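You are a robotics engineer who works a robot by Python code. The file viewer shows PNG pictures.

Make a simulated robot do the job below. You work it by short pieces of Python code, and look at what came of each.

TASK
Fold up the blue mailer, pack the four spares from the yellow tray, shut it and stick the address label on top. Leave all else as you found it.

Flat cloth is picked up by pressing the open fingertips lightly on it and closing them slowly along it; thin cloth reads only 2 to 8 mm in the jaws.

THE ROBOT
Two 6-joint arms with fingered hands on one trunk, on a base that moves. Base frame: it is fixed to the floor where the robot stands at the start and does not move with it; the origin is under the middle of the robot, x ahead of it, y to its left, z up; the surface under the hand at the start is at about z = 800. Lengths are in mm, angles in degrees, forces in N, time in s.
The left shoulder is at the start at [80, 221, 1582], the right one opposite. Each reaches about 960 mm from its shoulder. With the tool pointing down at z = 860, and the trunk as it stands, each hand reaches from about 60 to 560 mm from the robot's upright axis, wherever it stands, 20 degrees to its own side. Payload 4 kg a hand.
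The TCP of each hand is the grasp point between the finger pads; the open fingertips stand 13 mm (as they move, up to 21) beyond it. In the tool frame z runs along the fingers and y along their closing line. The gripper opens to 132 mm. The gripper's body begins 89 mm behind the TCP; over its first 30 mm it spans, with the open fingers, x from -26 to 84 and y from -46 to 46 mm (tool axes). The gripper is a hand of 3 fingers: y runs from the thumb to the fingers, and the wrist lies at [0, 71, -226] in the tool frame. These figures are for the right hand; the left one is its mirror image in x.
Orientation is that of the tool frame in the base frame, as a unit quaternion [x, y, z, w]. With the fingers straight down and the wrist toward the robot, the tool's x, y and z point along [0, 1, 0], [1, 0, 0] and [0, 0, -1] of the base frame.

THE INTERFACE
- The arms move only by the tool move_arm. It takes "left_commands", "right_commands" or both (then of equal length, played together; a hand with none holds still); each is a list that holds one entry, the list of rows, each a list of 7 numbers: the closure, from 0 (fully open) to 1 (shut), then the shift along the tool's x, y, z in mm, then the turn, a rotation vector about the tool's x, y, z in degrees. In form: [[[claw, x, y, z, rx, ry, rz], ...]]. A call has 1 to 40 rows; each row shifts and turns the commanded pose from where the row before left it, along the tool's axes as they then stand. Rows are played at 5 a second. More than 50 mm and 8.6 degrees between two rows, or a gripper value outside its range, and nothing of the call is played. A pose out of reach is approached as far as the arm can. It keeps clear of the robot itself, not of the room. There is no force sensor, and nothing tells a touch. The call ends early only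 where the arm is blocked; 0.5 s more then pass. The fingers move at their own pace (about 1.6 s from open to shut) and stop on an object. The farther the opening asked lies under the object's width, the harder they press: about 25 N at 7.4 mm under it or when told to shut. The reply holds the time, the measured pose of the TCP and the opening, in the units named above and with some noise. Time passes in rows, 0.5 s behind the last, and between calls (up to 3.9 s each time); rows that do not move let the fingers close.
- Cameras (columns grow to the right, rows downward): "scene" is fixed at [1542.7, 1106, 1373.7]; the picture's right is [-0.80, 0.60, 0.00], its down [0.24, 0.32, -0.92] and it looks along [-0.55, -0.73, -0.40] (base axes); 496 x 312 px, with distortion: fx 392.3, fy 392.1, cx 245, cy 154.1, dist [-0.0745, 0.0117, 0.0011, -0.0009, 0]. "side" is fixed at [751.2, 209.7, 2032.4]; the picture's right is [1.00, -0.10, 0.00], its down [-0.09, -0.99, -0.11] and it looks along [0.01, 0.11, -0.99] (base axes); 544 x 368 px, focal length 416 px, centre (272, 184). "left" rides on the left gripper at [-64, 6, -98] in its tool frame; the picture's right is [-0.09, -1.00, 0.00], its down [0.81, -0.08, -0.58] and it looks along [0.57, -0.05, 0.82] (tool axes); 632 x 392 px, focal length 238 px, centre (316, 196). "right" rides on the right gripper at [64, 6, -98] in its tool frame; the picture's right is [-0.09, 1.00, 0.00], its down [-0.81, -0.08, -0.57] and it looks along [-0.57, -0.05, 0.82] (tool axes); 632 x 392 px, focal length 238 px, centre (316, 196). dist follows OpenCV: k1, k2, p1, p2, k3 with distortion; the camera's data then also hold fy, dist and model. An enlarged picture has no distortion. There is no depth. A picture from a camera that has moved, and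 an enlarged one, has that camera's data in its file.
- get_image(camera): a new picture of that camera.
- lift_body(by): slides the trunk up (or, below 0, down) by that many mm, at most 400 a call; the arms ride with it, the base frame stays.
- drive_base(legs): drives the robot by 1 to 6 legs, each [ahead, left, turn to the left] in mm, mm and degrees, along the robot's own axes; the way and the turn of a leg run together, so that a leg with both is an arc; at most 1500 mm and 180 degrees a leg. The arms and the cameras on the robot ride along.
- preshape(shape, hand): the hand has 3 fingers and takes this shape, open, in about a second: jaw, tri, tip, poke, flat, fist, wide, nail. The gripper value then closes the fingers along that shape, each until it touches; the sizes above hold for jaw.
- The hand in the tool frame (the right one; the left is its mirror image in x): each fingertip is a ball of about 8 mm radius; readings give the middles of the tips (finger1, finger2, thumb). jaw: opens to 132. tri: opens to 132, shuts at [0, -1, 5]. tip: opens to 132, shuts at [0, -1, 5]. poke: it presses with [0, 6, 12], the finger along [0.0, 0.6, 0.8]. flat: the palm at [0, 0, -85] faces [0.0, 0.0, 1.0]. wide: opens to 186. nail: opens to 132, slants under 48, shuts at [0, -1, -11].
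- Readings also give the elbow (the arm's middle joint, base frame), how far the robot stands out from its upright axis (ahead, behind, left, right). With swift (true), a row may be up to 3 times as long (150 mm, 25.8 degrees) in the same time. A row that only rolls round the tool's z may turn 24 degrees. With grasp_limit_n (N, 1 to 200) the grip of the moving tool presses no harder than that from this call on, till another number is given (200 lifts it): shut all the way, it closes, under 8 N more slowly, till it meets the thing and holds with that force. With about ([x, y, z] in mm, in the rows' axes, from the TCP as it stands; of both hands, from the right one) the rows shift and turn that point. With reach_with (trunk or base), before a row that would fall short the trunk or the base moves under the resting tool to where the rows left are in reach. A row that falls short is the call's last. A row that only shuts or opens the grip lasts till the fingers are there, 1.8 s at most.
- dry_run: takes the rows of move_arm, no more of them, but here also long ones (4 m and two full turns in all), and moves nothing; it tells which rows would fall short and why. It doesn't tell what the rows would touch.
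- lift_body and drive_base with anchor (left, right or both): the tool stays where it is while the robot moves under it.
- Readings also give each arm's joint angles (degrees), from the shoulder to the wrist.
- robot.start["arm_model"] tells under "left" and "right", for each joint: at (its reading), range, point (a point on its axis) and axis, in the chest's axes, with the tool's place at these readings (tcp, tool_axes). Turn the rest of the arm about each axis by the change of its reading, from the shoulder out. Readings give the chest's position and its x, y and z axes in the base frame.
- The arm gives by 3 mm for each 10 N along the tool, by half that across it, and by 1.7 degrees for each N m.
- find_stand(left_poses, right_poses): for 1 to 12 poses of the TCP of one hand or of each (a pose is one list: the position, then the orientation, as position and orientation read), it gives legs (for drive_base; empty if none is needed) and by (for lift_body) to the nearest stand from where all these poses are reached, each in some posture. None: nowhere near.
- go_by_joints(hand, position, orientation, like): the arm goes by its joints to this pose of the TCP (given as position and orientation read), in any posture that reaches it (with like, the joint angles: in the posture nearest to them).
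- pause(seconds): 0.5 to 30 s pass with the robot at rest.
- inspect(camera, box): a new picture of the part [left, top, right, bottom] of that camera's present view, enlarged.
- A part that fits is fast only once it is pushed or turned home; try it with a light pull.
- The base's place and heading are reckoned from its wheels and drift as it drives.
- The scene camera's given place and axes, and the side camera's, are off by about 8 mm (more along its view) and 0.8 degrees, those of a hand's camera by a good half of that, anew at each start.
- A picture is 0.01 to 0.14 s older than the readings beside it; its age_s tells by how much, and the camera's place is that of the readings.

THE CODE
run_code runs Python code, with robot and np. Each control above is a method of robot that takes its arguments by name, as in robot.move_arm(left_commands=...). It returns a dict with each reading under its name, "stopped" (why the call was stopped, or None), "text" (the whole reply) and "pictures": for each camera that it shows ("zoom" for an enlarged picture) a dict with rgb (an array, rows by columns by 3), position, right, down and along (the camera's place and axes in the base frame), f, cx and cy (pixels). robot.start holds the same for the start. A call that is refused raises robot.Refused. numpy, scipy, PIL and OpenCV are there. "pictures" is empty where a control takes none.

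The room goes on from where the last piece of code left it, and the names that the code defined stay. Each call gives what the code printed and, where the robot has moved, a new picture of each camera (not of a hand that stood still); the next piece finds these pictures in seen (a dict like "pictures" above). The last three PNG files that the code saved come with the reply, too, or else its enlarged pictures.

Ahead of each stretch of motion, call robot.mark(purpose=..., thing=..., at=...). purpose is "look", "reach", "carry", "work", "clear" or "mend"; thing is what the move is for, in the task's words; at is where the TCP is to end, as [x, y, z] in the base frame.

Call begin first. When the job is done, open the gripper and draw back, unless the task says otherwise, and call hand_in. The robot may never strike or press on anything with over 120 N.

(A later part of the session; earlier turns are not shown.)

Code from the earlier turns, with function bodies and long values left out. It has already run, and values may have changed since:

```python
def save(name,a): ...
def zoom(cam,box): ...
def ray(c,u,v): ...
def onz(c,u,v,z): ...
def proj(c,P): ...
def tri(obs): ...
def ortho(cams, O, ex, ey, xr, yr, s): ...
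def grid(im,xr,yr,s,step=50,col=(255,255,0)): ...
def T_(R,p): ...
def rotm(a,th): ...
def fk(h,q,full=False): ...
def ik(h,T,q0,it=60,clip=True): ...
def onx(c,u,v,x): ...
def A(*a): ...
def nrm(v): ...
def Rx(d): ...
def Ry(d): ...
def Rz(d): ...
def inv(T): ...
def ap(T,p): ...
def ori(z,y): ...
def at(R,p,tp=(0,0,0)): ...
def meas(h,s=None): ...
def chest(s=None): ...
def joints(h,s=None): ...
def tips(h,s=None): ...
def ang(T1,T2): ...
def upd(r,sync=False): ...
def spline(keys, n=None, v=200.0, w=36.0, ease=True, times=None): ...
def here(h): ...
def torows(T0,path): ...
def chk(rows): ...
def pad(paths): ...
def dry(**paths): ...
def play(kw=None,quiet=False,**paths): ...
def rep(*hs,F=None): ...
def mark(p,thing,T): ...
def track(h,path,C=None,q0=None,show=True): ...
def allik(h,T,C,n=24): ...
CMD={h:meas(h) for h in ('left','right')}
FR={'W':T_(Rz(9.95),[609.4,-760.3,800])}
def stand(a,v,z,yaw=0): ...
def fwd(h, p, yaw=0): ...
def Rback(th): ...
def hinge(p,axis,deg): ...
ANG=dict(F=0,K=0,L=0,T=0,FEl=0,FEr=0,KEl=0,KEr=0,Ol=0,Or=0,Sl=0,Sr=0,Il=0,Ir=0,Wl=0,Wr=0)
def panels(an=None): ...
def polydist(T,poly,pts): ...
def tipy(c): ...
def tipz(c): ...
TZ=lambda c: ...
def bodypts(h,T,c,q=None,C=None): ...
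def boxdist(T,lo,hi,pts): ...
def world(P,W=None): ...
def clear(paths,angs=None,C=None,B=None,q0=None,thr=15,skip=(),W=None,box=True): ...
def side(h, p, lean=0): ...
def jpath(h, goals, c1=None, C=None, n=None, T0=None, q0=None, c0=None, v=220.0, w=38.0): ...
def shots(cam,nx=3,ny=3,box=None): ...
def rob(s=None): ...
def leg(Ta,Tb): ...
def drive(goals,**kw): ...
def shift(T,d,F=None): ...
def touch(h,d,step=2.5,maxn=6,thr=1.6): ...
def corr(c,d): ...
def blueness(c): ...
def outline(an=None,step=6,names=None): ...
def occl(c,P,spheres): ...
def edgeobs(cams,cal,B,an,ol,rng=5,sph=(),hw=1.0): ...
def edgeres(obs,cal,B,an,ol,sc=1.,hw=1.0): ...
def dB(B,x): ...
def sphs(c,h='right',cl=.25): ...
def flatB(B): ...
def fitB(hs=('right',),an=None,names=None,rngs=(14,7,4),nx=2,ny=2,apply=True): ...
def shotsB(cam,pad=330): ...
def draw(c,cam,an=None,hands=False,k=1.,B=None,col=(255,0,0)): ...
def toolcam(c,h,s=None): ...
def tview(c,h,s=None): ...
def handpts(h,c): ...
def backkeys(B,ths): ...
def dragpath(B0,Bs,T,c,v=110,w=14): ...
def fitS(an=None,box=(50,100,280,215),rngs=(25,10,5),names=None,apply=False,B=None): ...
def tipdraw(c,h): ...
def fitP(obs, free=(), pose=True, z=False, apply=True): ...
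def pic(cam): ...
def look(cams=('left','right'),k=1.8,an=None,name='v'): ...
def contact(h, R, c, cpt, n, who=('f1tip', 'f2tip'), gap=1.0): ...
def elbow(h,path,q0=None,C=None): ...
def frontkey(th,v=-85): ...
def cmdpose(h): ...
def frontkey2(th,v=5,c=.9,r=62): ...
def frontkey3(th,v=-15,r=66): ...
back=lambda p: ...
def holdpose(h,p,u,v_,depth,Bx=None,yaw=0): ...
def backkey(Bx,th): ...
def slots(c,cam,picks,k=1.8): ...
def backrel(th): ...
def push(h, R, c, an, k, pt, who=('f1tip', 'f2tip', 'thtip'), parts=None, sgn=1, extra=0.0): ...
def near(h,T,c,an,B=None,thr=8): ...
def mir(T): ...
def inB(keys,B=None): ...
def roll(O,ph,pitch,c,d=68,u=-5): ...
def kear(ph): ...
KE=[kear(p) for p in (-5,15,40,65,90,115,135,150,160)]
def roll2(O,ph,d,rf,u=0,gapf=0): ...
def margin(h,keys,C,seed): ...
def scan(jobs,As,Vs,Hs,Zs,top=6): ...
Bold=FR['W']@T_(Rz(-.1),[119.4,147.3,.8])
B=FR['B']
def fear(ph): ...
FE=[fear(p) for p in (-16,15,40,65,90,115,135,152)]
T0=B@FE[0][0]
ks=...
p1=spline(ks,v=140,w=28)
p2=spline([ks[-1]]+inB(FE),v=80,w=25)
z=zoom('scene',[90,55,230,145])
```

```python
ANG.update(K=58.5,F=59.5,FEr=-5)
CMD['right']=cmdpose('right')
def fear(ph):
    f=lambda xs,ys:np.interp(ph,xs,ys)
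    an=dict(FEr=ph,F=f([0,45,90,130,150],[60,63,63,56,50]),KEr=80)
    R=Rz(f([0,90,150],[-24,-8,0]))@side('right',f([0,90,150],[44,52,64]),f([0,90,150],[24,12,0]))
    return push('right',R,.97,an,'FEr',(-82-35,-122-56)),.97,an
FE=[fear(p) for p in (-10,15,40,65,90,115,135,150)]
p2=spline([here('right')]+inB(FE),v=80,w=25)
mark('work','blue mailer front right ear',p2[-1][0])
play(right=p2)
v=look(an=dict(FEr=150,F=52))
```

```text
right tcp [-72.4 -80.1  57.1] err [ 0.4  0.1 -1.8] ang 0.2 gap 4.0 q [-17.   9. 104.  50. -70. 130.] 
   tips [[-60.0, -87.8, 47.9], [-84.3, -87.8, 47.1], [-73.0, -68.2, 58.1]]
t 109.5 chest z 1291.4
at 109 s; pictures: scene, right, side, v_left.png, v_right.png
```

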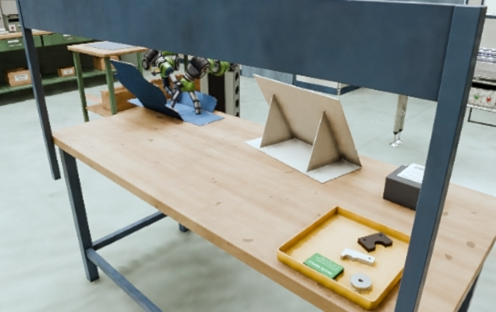

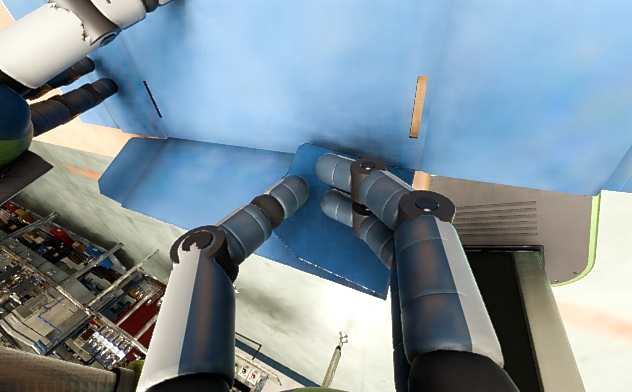

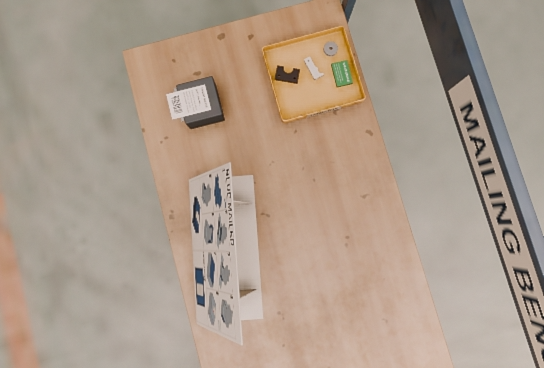

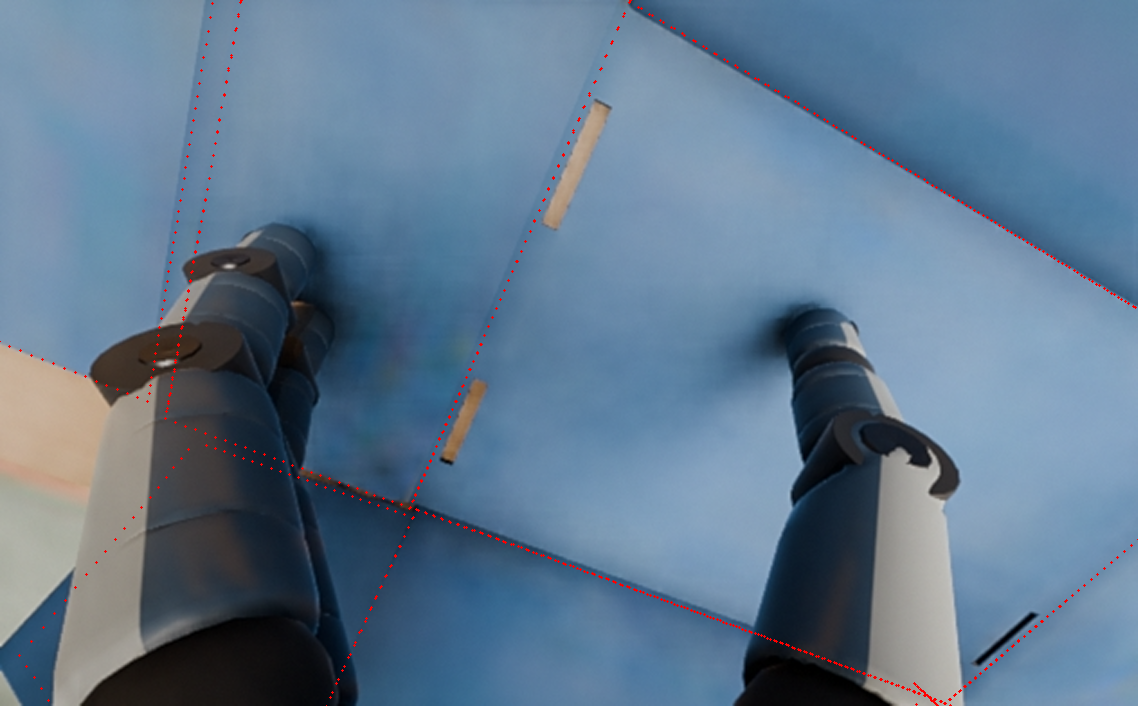

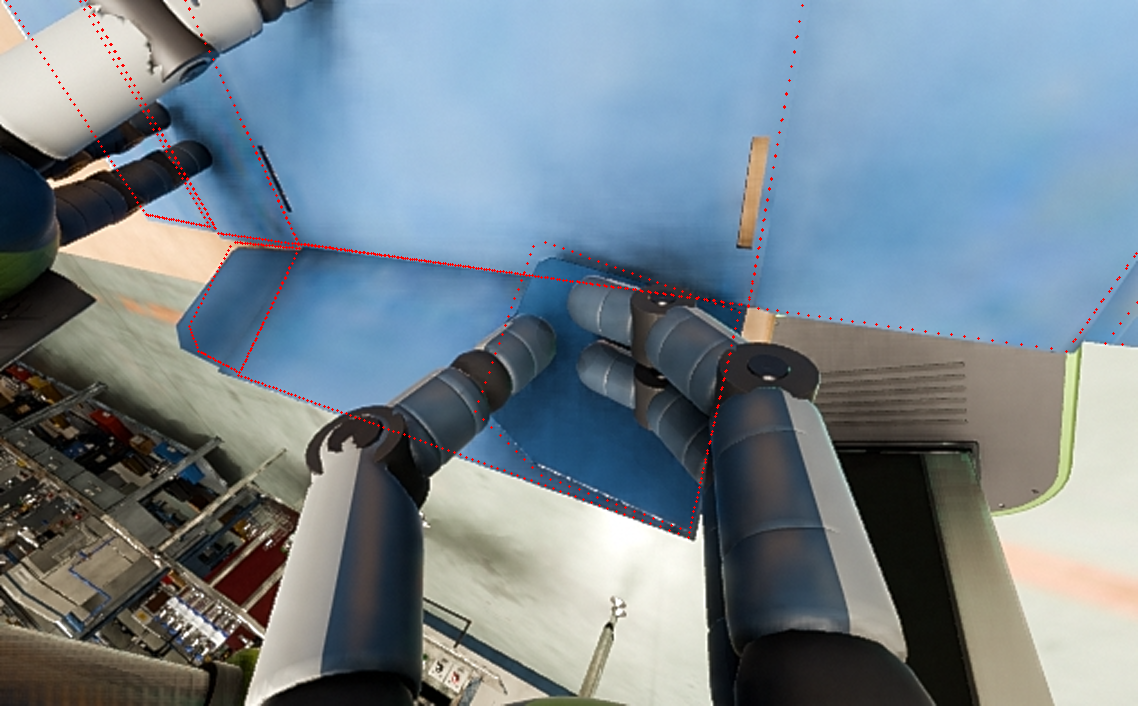

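```python
def vgrip(p,v_,w_,lean=0,yaw=0):
    c,s=np.cos(np.radians(p)),np.sin(np.radians(p))
    return at(Rz(yaw)@ori([0,-c,-s],[-1,0,0]),[0,v_,w_],[0,0,-8])
C=chest()
for p in (35,45,55,65):
    print(p,[q.astype(int).tolist() for q in allik('left',B@vgrip(p,118,30),C,12)],[q.astype(int).tolist() for q in allik('left',B@vgrip(p,205,30),C,12)])
print('y=+u')
for p in (20,45,65):
    T=B@vgrip(p,118,30)@T_(Rz(180),[0,0,0]);print(p,[q.astype(int).tolist() for q in allik('left',T,C,12)])
print('right V',[q.astype(int).tolist() for q in allik('right',B@mir(vgrip(45,118,30)),C,12)])
print(joints('left'))
```

```text
35 [[17, 52, 20, -113, 76, -37], [17, 52, 21, 67, -76, 143]] []
45 [[15, 42, 44, 57, -77, 152], [15, 42, 44, -123, 77, -28]] []
55 [[13, 38, 57, 48, -77, 155], [13, 38, 57, -132, 77, -25]] [[20, 54, 27, 52, -72, 140], [20, 54, 27, -128, 72, -41]]
65 [[11, 34, 66, 39, -76, 156], [11, 34, 66, -141, 76, -24]] [[17, 45, 47, 43, -74, 145], [17, 45, 47, -137, 74, -35]]
y=+u
20 []
45 []
65 []
right V [[-14, 6, 101, 6, -50, -129]]
[  4.8  27.8  78.3  39.9 -94.3  86.3]
at 109 s; pictures: none, as the robot has not moved
```

```python
ANG.update(FEr=80,F=59,K=58.5,KEr=80)
def lift(O,ph,pitch,k,x,c=0.,u=0,yaw=-6):
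    an=dict(Or=O,Sr=ph/2,Ir=ph/2,FEr=max(80,O),KEr=max(80,O))
    R=Rz(yaw)@side('right',pitch);Tp=panels(an)[k][0]
    return at(R,ap(Tp,[u,-x,-10.5]),[0,-tipy(c),4]),c,an
PL=[lift(-6,-3,19,'Ir',275),lift(0,0,19,'Ir',275),lift(12,10,19,'Ir',272),lift(25,16,20,'Ir',258),lift(42,12,22,'Ir',232),lift(60,0,25,'Or',202),lift(76,0,28,'Or',197),lift(91,0,30,'Or',195)]
for T,c,an in PL: print(an['Or'],T[:3,3].round(),near('right',T,c,an,thr=15),world(bodypts('right',B@T,c)[0])['table'].min().round())
CMD['right']=cmdpose('right')
pre=B@shift(PL[0][0],[0,-42,2])
ks=[here('right')]+inB([FE[5],FE[4]])+[(B@shift(FE[3][0],[10,-14,4]),.97),(B@T_(Rz(-8)@side('right',40),[-25,-290,50]),.8),(shift(pre,[0,-14,75],B),.3),(pre,0),(B@PL[0][0],0)]
p1=spline(ks,v=140,w=28);p2=spline(inB(PL),v=90,w=25)
clear(dict(right=p1[7:]),q0=dict(right=track('right',p1[:7],show=False)[0][-1]),thr=15);track('right',p1+p2);elbow('right',p1+p2);dry(right=p1+p2);
```

```text
-6 [  -3. -300.  -98.] ['Ir-th -3'] 145.0
0 [  -3. -303.  -79.] ['Ir-th -0'] 147.0
12 [  -3. -297.  -38.] ['Ir-thtip 1'] 145.0
25 [  -3. -274.   -9.] ['Ir-thtip 1'] 131.0
42 [  -3. -241.    2.] ['Sr-thtip 11', 'Ir-thtip 1'] 106.0
60 [  -4. -207.   -4.] ['Or-thtip 1', 'Sr-thtip 3', 'Ir-thtip 7'] 74.0
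76 [  -4. -190.    4.] ['Or-thtip 1', 'Sr-thtip 6', 'Ir-thtip 11'] 68.0
91 [  -4. -174.    9.] ['Or-thtip 1', 'Sr-thtip 7', 'Ir-thtip 12'] 64.0
right n 12 max err 0.0 qmin [  12.   -8.   41.   81. -105.   56.] qmax [ 33.  14. 112. 108. -72. 100.] end [  25.   14.   41.  108. -100.   56.] maxstep 12
  near: 
right n 33 max err 0.0 qmin [ -16.  -10.   41.   51. -105.   56.] qmax [ 33.  14. 117. 111. -57. 128.] end [  6.   3.  84. 102. -70.  83.] maxstep 12
  right elbow min |y| when behind: None
DRY: every row is in reach
right fingertips at the last pose, as now bent (base frame): [[757.0, -786.0, 798.0], [733.0, -788.0, 797.0], [744.0, -777.0, 816.0]]
at 109 s; pictures: scene, side
```

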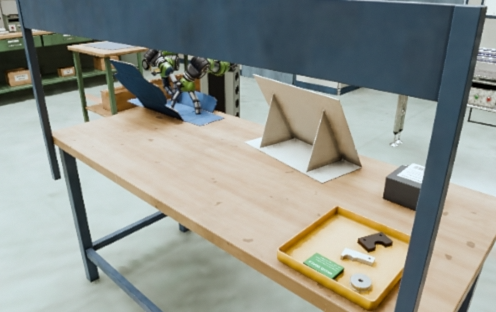

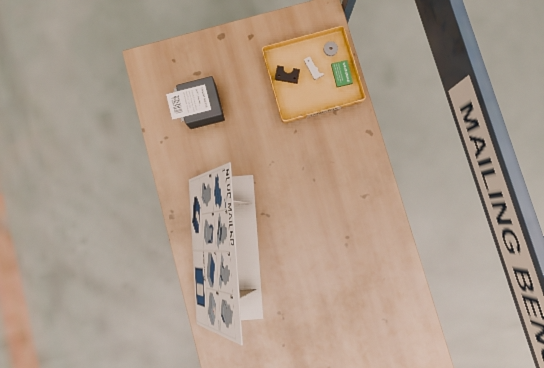

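```python
import inspect as _i
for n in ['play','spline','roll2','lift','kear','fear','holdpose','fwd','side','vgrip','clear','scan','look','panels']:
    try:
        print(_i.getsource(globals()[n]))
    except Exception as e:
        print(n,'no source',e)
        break
np.set_printoptions(precision=2,suppress=True,linewidth=160)
print(type(p1[0]), [type(x) for x in p1[0]])
Bi=inv(FR['B'])
for T,c in p1: print((Bi@T)[:3,3].round(0), (Bi@T)[:3,2].round(2), round(c,2))
print()
for T,c in p2: print((Bi@T)[:3,3].round(0), (Bi@T)[:3,2].round(2), round(c,2))
look(('left','right','scene'))
```

```text
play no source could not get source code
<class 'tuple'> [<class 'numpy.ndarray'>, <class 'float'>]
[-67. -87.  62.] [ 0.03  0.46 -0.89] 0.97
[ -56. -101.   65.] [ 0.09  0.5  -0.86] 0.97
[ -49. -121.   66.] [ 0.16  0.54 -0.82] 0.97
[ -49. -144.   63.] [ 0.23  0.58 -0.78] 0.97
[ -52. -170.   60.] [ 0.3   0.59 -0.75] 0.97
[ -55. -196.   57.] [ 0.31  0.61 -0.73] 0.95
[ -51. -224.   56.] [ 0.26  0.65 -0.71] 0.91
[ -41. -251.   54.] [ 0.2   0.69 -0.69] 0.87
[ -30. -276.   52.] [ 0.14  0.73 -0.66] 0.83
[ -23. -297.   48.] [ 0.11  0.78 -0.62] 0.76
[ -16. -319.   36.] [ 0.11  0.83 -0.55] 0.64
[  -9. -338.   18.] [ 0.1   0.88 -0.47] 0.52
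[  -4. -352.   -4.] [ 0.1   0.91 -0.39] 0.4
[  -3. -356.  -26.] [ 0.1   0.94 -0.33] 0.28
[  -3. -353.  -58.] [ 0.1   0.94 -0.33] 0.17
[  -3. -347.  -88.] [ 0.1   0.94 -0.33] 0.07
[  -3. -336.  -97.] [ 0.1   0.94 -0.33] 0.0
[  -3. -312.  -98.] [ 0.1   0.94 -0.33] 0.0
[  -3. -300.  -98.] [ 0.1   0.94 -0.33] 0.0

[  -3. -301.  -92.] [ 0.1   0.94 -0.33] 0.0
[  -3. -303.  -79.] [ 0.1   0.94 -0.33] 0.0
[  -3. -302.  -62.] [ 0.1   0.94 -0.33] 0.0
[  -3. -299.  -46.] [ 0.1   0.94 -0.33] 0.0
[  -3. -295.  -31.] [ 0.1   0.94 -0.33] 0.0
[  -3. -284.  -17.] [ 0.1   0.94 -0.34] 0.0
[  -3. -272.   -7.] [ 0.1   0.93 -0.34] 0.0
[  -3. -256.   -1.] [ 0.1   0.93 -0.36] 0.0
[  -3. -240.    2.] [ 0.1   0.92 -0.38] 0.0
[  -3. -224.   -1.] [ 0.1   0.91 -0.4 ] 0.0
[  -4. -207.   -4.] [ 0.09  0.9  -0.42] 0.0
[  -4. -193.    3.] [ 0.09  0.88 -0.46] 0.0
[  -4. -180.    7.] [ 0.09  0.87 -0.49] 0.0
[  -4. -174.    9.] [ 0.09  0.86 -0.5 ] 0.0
at 109 s; pictures: v_left.png, v_right.png, v_scene.png
```

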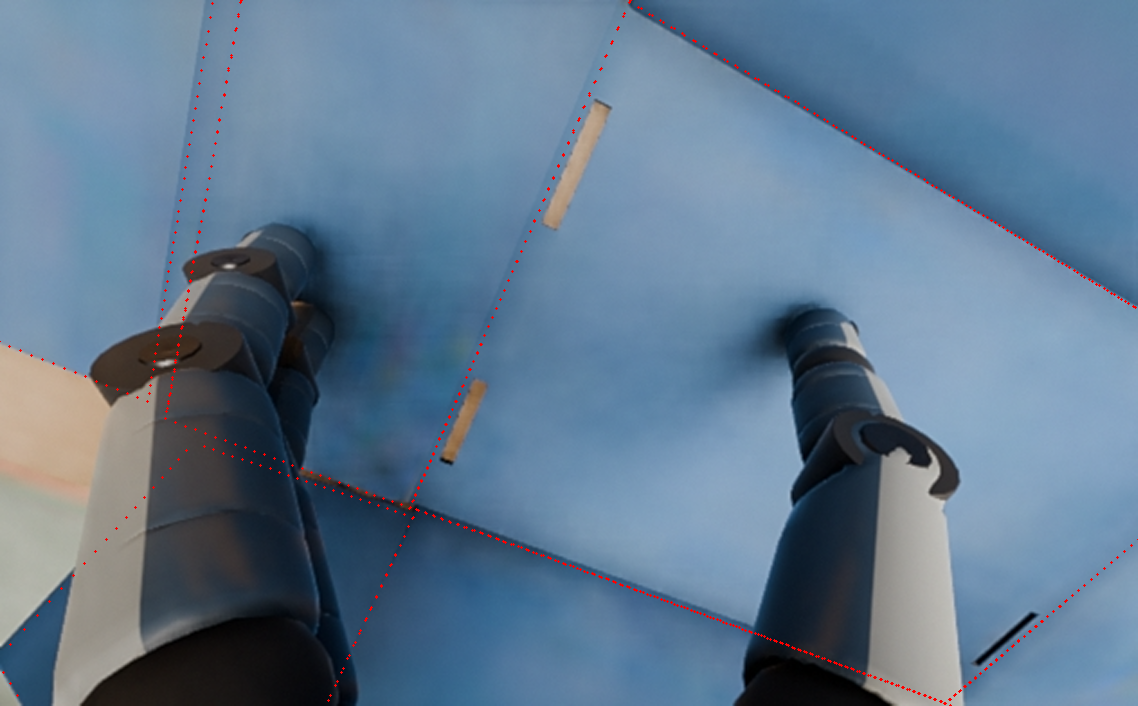

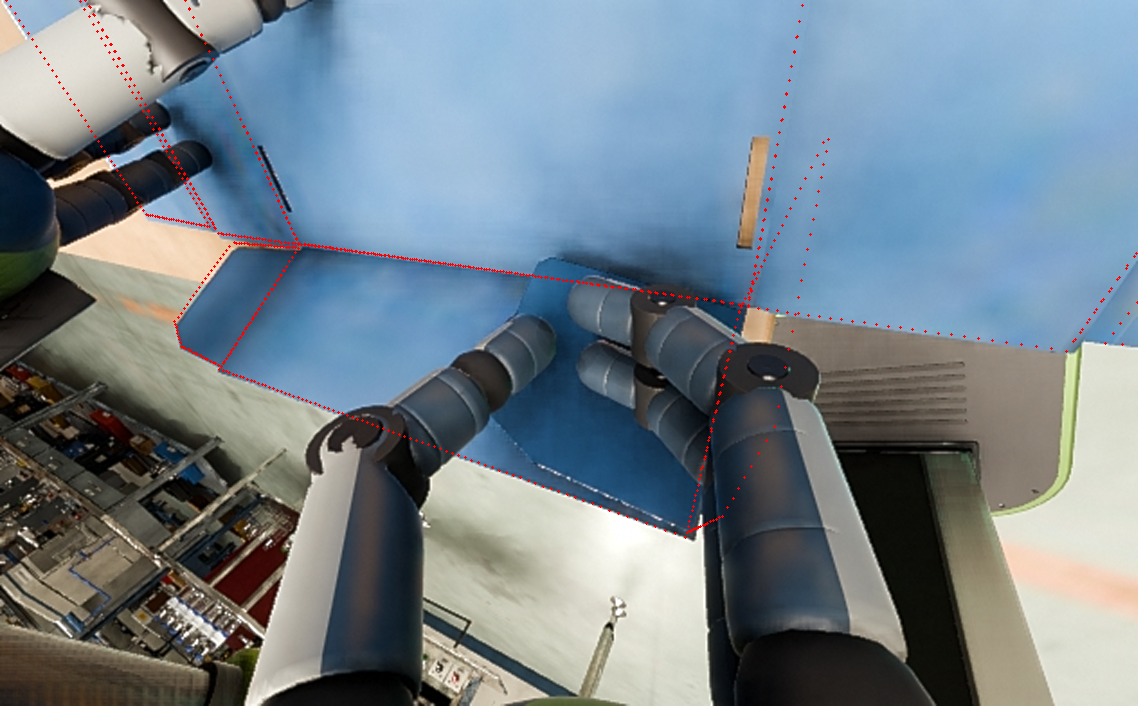

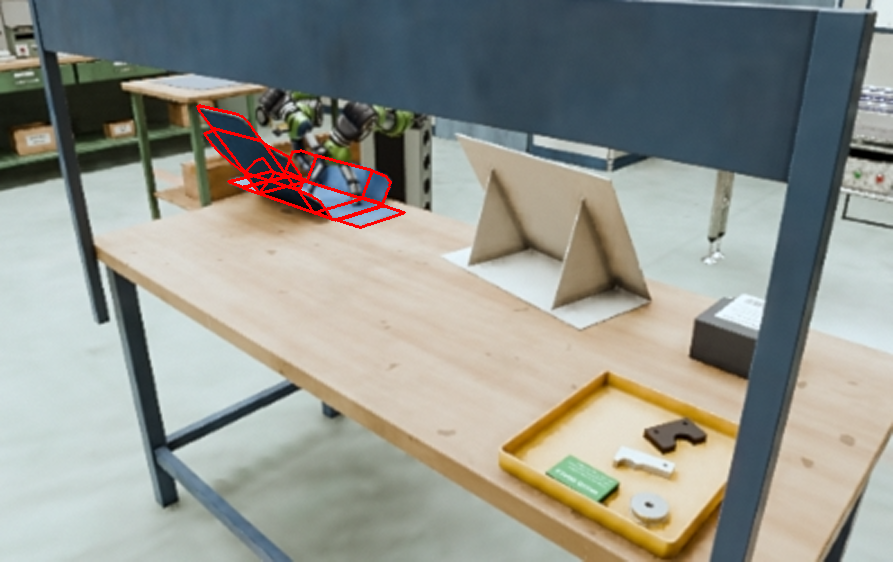

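```python
r=dry(right=p1)
print(r if r is None else str(r)[:600])
```

```text
DRY: every row is in reach
right fingertips at the last pose, as now bent (base frame): [[782.0, -907.0, 691.0], [758.0, -909.0, 690.0], [769.0, -902.0, 711.0]]
{'stopped': None, 'text': 'every row is in reach\nright fingertips at the last pose, as now bent (base frame): [[782.0, -907.0, 691.0], [758.0, -909.0, 690.0], [769.0, -902.0, 711.0]]', 'every row is in reach': '', 'right fingertips at the last pose, as now bent (base frame)': [[782.0, -907.0, 691.0], [758.0, -909.0, 690.0], [769.0, -902.0, 711.0]], 'pictures': {}}
at 109 s; pictures: scene, side
```

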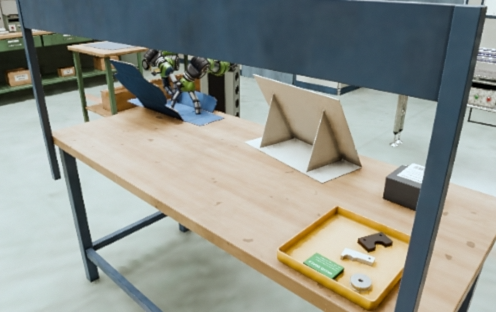

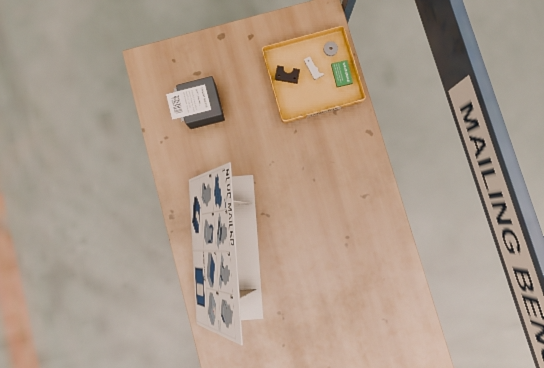

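```python
mark('reach','right side wall of the blue mailer',p1[-1][0])
r=play(right=p1)
look(('left','right'))
```

```text
right tcp [  -3.2  -300.65  -97.59] err [-0.28 -0.83  0.5 ] ang 0.2 gap 130.2 q [  26.   13.   43.  108. -100.   57.] 
   tips [[7.3, -321.2, -169.4], [-17.3, -318.3, -169.6], [0.1, -272.1, -28.1]]
t 114.6 chest z 1291.3
at 115 s; pictures: scene, right, side, v_left.png, v_right.png
```

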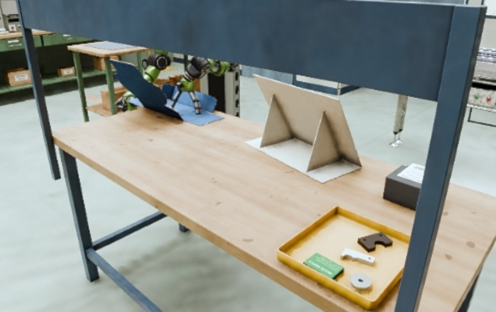

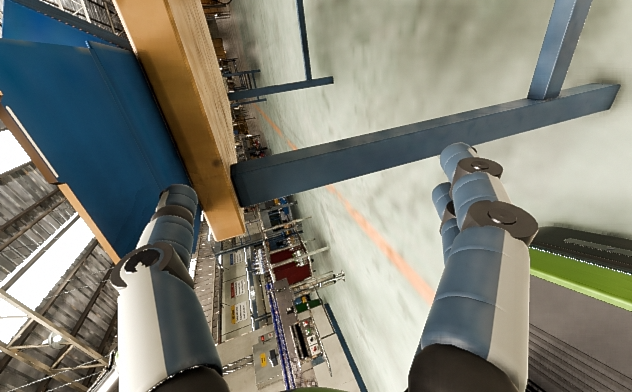

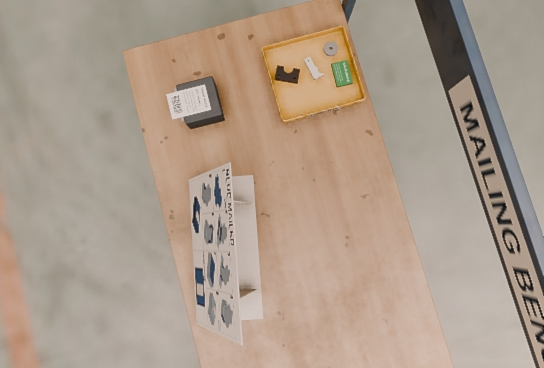

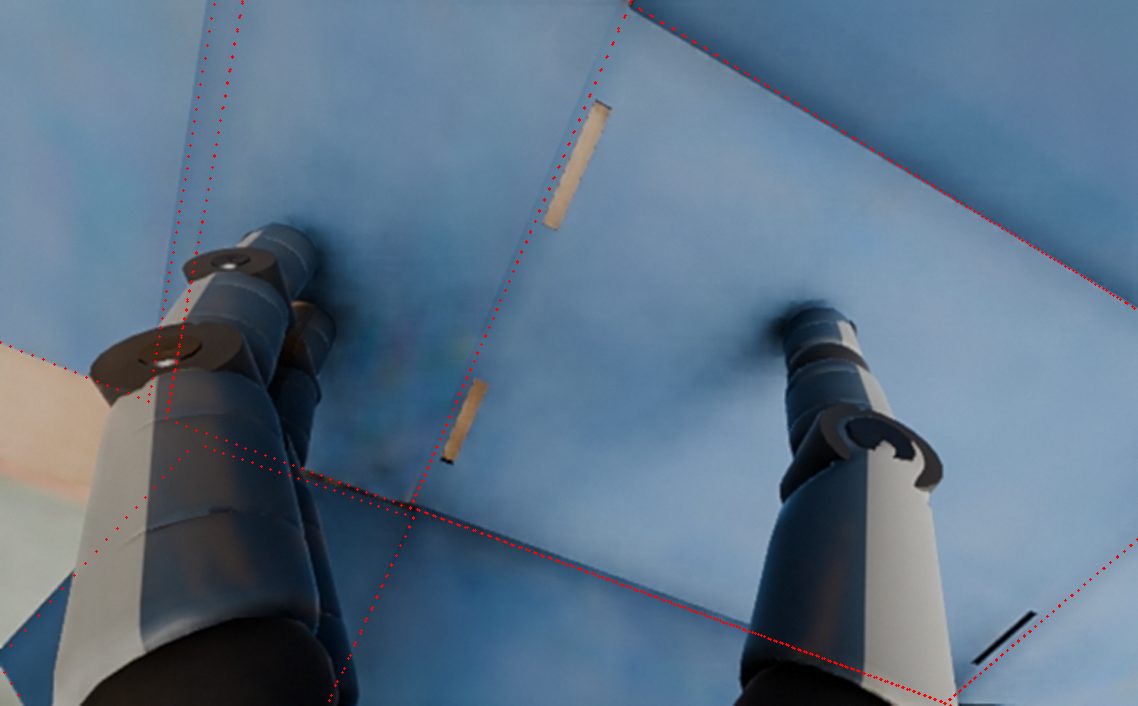

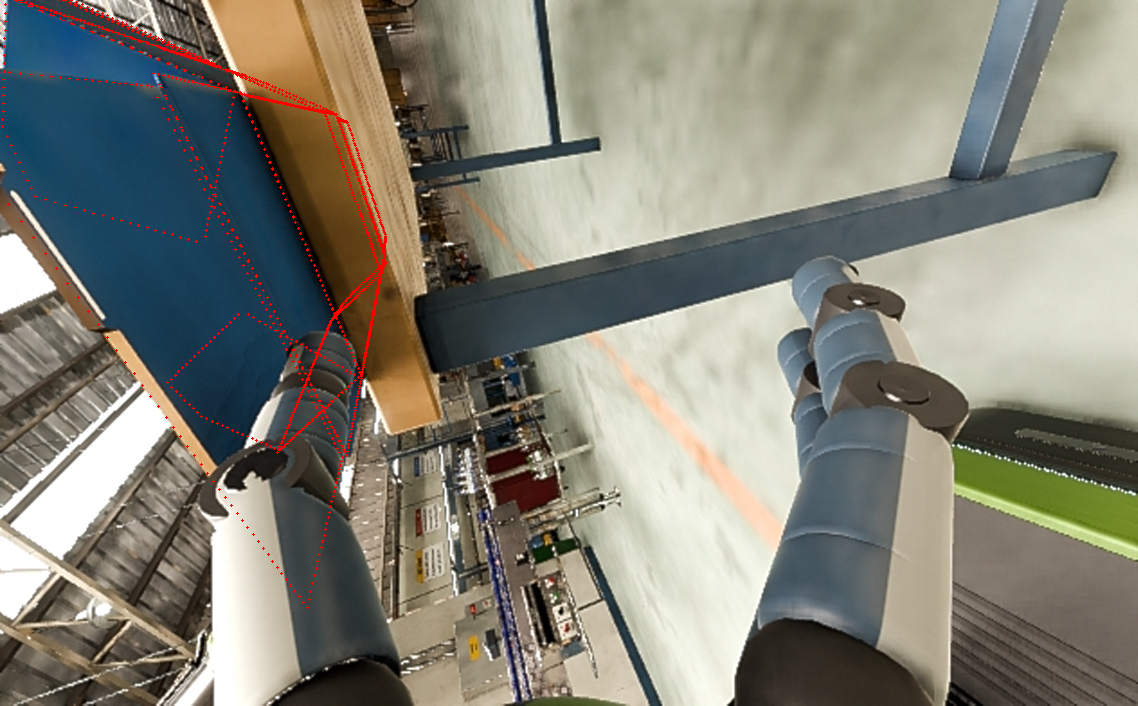

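```python
c=zoom('scene',[100,52,220,132])
print(type(c), c.keys() if hasattr(c,'keys') else '')
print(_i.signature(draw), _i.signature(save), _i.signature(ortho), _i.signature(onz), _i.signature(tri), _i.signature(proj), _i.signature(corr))
```

```text
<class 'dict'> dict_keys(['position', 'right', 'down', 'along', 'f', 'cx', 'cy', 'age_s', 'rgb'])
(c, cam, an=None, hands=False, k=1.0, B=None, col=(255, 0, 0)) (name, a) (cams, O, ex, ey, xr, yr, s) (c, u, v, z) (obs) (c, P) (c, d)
at 115 s; pictures: 420_zoom.png
```

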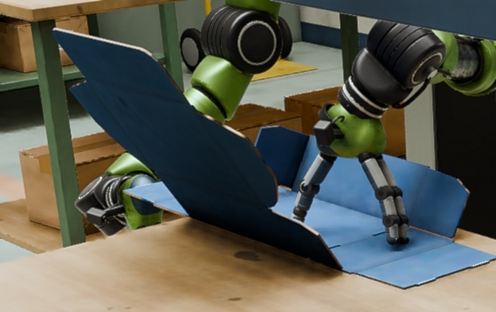

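```python
mark('work','right side wall of the blue mailer',p2[-1][0])
r=play(right=p2)
an=dict(ANG); an.update(Or=91,FEr=91,KEr=91)
look(('right',),an=an)
c=zoom('scene',[100,52,220,132]); save('z',draw(c,'scene',an=an,k=2.0))
```

```text
right tcp [  -3.27 -174.17   14.61] err [ 0.96 -0.16  6.02] ang 1.6 gap 131.2 q [  6.   3.  84. 103. -70.  82.] 
   tips [[6.6, -206.2, -53.0], [-18.0, -203.3, -53.5], [0.4, -134.1, 84.9]]
t 118.0 chest z 1292.0
Traceback (most recent call last):
  File "code78", line 6, in <module>
    c=zoom('scene',[100,52,220,132]); save('z',draw(c,'scene',an=an,k=2.0))
                                      ~~~~^^^^^^^^^^^^^^^^^^^^^^^^^^^^^^^^^
  File "code2", line 3, in save
    def save(name,a): Image.fromarray(np.asarray(a).astype(np.uint8)).save(name)
                      ~~~~~~~~~~~~~~~~~~~~~~~~~~~~~~~~~~~~~~~~~~~~~~~~~~~~^^^^^^
ValueError: unknown file extension:
at 118 s; pictures: scene, right, side, v_right.png
```

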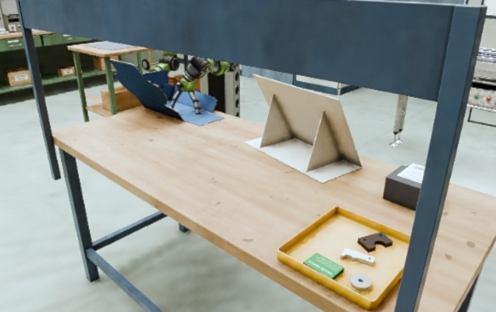

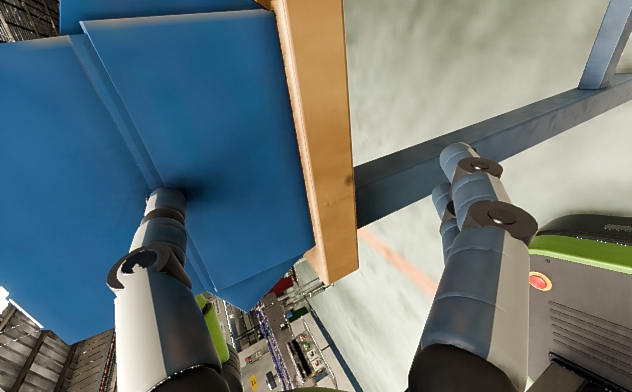

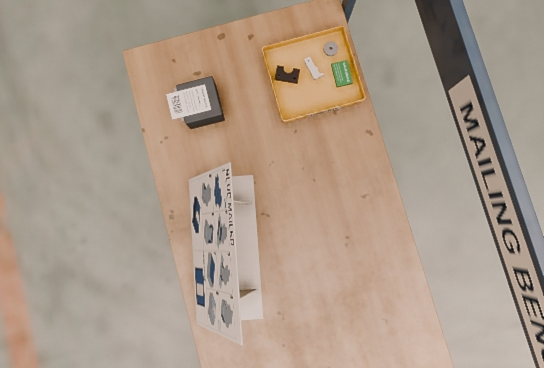

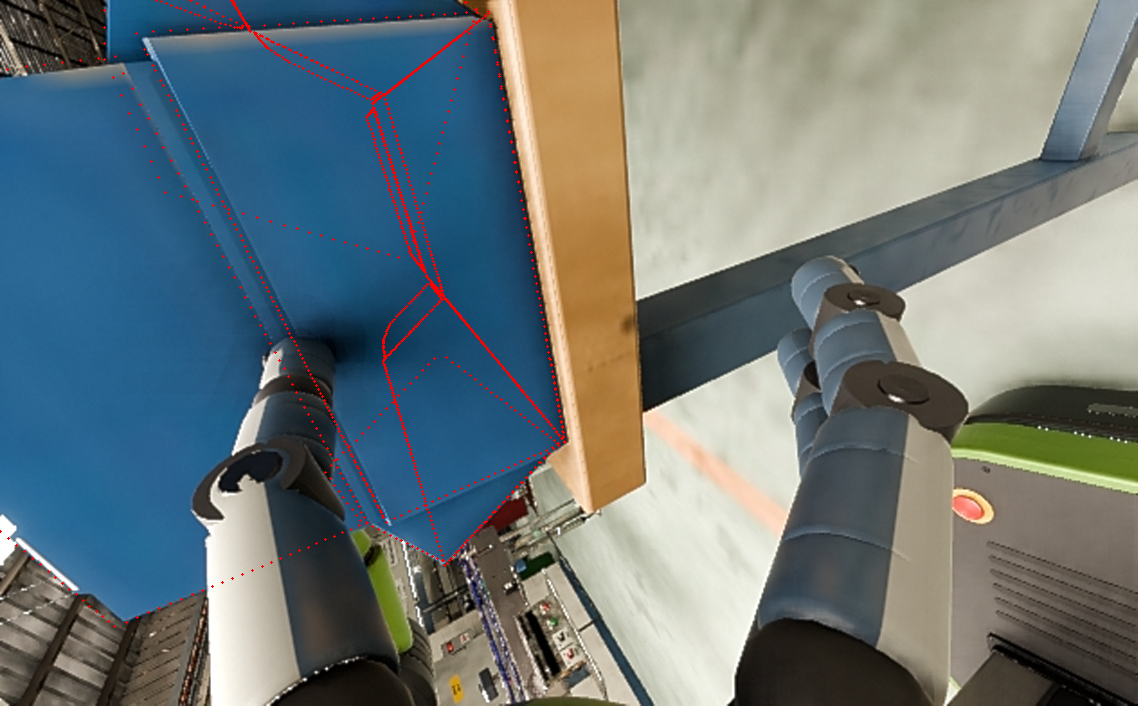

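```python
import linecache,sys
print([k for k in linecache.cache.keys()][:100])
for n in ['scan','kear','fear','roll2','vgrip','holdpose','clear','play','spline']:
    f=globals()[n]; print(n,f.__code__.co_filename,f.__code__.co_firstlineno)
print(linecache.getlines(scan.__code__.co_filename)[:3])
```

```text
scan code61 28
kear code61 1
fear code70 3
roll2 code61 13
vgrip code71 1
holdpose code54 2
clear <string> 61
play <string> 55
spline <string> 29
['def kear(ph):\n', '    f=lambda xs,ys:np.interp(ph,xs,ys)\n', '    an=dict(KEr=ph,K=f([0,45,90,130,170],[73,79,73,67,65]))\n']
at 118 s; pictures: none, as the robot has not moved
```

```python
import ast
def src(n):
    f=globals()[n]; fn=f.__code__.co_filename
    L=linecache.getlines(fn)
    if not L:
        # defined through exec of a string in an earlier piece
        for i in range(90,-1,-1):
            t=''.join(linecache.getlines('code%d'%i))
            j=t.find('def %s('%n)
            if j>=0:
                ls=t[j:].split('\n'); out=[ls[0]]
                for l in ls[1:]:
                    if l and not l[0].isspace(): break
                    out.append(l)
                return '\n'.join(out)
        return n+' not found'
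    s=f.__code__.co_firstlineno-1; out=[L[s]]
    for l in L[s+1:]:
        if l.strip() and not l[0].isspace(): break
        out.append(l)
    return ''.join(out).rstrip()
for n in ['scan','kear','fear','roll2','vgrip','holdpose','fwd','side','mir','inB','push','contact','near','clear','panels','handpts']:
    print(src(n)); print()
```

```text
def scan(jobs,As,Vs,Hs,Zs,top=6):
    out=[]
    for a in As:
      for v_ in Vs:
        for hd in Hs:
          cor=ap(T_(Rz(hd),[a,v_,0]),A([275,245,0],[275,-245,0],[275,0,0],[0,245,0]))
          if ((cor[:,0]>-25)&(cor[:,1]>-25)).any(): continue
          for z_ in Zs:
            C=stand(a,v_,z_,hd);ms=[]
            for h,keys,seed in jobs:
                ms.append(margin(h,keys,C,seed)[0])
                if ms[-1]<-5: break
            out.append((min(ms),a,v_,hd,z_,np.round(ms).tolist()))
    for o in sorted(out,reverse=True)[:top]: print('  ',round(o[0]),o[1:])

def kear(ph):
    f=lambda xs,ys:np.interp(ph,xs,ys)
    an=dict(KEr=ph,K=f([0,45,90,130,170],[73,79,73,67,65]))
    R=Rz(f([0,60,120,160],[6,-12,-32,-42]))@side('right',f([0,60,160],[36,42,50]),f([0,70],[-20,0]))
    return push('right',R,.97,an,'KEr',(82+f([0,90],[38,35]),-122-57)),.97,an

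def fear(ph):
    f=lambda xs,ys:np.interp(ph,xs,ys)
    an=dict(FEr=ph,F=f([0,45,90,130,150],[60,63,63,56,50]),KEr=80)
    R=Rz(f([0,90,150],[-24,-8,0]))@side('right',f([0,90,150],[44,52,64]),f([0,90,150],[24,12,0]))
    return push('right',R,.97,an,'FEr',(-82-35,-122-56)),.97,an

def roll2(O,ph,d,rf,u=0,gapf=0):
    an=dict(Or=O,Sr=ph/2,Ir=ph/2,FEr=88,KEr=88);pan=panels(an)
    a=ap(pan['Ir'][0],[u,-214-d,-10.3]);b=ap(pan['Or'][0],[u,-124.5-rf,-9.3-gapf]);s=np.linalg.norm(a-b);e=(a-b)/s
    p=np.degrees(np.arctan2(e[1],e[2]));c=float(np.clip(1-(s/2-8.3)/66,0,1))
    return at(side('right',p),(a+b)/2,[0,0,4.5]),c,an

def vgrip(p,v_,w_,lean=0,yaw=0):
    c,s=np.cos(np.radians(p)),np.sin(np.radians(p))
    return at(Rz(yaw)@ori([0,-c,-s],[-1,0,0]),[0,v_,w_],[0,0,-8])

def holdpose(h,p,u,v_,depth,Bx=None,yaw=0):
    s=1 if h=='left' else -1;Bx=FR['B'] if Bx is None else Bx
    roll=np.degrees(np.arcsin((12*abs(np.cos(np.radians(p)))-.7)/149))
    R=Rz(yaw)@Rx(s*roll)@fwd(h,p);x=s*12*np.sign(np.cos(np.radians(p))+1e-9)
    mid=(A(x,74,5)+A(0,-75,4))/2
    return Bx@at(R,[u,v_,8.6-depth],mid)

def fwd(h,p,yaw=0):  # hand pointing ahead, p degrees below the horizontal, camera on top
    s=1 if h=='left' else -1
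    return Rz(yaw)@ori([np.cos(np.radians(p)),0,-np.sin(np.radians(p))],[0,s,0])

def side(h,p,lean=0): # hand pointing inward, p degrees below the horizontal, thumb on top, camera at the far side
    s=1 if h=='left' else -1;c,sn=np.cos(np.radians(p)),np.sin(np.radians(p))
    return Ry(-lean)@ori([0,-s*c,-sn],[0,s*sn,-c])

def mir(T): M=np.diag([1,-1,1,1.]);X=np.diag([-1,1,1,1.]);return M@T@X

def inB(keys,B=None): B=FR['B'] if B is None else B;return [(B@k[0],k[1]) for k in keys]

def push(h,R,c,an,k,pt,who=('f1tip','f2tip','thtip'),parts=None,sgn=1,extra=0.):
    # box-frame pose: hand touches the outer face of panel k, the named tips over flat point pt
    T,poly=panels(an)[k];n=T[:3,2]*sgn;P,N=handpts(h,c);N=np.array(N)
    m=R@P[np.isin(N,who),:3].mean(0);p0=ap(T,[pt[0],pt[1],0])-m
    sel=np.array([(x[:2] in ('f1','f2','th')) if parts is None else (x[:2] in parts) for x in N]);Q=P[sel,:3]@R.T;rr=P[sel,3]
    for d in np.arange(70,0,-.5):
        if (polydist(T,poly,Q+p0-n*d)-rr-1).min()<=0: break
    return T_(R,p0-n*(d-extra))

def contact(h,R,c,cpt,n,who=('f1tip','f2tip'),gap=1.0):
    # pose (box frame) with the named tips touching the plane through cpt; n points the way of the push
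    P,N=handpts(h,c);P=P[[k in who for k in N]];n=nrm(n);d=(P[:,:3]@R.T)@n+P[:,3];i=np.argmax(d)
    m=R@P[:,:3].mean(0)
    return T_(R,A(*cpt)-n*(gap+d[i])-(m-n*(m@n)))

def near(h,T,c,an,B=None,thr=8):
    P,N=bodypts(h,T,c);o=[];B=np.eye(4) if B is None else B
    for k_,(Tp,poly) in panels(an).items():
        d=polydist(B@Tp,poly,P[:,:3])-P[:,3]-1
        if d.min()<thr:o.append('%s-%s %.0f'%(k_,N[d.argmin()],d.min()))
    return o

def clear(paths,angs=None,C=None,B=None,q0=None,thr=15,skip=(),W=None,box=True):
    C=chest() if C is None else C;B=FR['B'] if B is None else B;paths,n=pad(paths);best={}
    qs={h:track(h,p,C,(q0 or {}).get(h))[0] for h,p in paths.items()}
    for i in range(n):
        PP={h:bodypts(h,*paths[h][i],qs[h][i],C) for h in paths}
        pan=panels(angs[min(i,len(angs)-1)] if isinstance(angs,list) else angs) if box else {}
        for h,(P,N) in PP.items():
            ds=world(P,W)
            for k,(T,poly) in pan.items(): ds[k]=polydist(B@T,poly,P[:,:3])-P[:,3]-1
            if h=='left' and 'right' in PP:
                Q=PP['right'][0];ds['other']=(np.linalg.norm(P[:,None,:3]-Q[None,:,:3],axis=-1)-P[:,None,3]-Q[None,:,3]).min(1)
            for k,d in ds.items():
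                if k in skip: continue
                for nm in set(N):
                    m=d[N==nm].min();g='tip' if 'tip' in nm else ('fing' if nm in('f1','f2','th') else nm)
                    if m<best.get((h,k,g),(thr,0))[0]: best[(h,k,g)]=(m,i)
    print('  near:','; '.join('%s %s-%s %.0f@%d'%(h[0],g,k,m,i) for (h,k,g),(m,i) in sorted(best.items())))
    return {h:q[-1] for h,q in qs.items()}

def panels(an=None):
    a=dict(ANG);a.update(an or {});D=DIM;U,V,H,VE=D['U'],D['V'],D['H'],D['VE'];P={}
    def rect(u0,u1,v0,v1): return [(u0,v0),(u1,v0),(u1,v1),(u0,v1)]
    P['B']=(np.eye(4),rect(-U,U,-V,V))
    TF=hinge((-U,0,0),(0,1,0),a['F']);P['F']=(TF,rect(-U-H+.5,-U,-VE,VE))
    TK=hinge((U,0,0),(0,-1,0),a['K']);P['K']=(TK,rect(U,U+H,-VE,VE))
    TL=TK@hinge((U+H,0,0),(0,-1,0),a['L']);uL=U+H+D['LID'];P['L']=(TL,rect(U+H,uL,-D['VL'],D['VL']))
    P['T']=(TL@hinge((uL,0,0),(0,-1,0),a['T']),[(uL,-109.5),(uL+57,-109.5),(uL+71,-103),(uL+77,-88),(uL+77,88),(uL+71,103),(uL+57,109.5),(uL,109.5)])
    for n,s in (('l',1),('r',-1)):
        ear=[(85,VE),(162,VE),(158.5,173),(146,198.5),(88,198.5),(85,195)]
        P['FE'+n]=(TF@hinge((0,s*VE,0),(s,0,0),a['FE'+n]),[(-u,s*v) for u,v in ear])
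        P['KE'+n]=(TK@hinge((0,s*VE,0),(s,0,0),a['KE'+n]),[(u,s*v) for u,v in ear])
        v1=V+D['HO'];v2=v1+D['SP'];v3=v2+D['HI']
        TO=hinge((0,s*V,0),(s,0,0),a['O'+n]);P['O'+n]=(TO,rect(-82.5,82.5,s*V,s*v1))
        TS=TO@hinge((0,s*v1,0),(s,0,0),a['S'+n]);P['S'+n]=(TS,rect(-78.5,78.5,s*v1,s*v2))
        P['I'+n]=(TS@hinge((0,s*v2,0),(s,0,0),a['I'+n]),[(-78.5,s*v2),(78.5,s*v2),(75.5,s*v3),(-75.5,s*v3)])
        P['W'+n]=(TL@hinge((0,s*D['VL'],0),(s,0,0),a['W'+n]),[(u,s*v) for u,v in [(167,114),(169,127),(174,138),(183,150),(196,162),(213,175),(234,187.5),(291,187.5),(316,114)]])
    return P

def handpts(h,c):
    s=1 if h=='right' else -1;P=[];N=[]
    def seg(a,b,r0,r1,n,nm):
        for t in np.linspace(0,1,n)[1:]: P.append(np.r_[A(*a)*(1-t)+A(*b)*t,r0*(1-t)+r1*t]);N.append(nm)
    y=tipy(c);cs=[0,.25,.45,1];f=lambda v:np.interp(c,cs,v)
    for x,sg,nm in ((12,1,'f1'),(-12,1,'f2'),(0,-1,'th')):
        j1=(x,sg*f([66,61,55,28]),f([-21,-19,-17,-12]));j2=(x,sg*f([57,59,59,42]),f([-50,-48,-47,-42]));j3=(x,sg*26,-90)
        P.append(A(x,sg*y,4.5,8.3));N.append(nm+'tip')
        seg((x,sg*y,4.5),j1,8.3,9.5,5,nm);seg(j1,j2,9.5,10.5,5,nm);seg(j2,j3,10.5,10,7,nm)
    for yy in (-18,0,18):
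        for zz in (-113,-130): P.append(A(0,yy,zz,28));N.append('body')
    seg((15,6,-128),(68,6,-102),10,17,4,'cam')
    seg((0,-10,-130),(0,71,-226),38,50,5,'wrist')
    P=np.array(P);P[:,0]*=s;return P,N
at 118 s; pictures: none, as the robot has not moved
```

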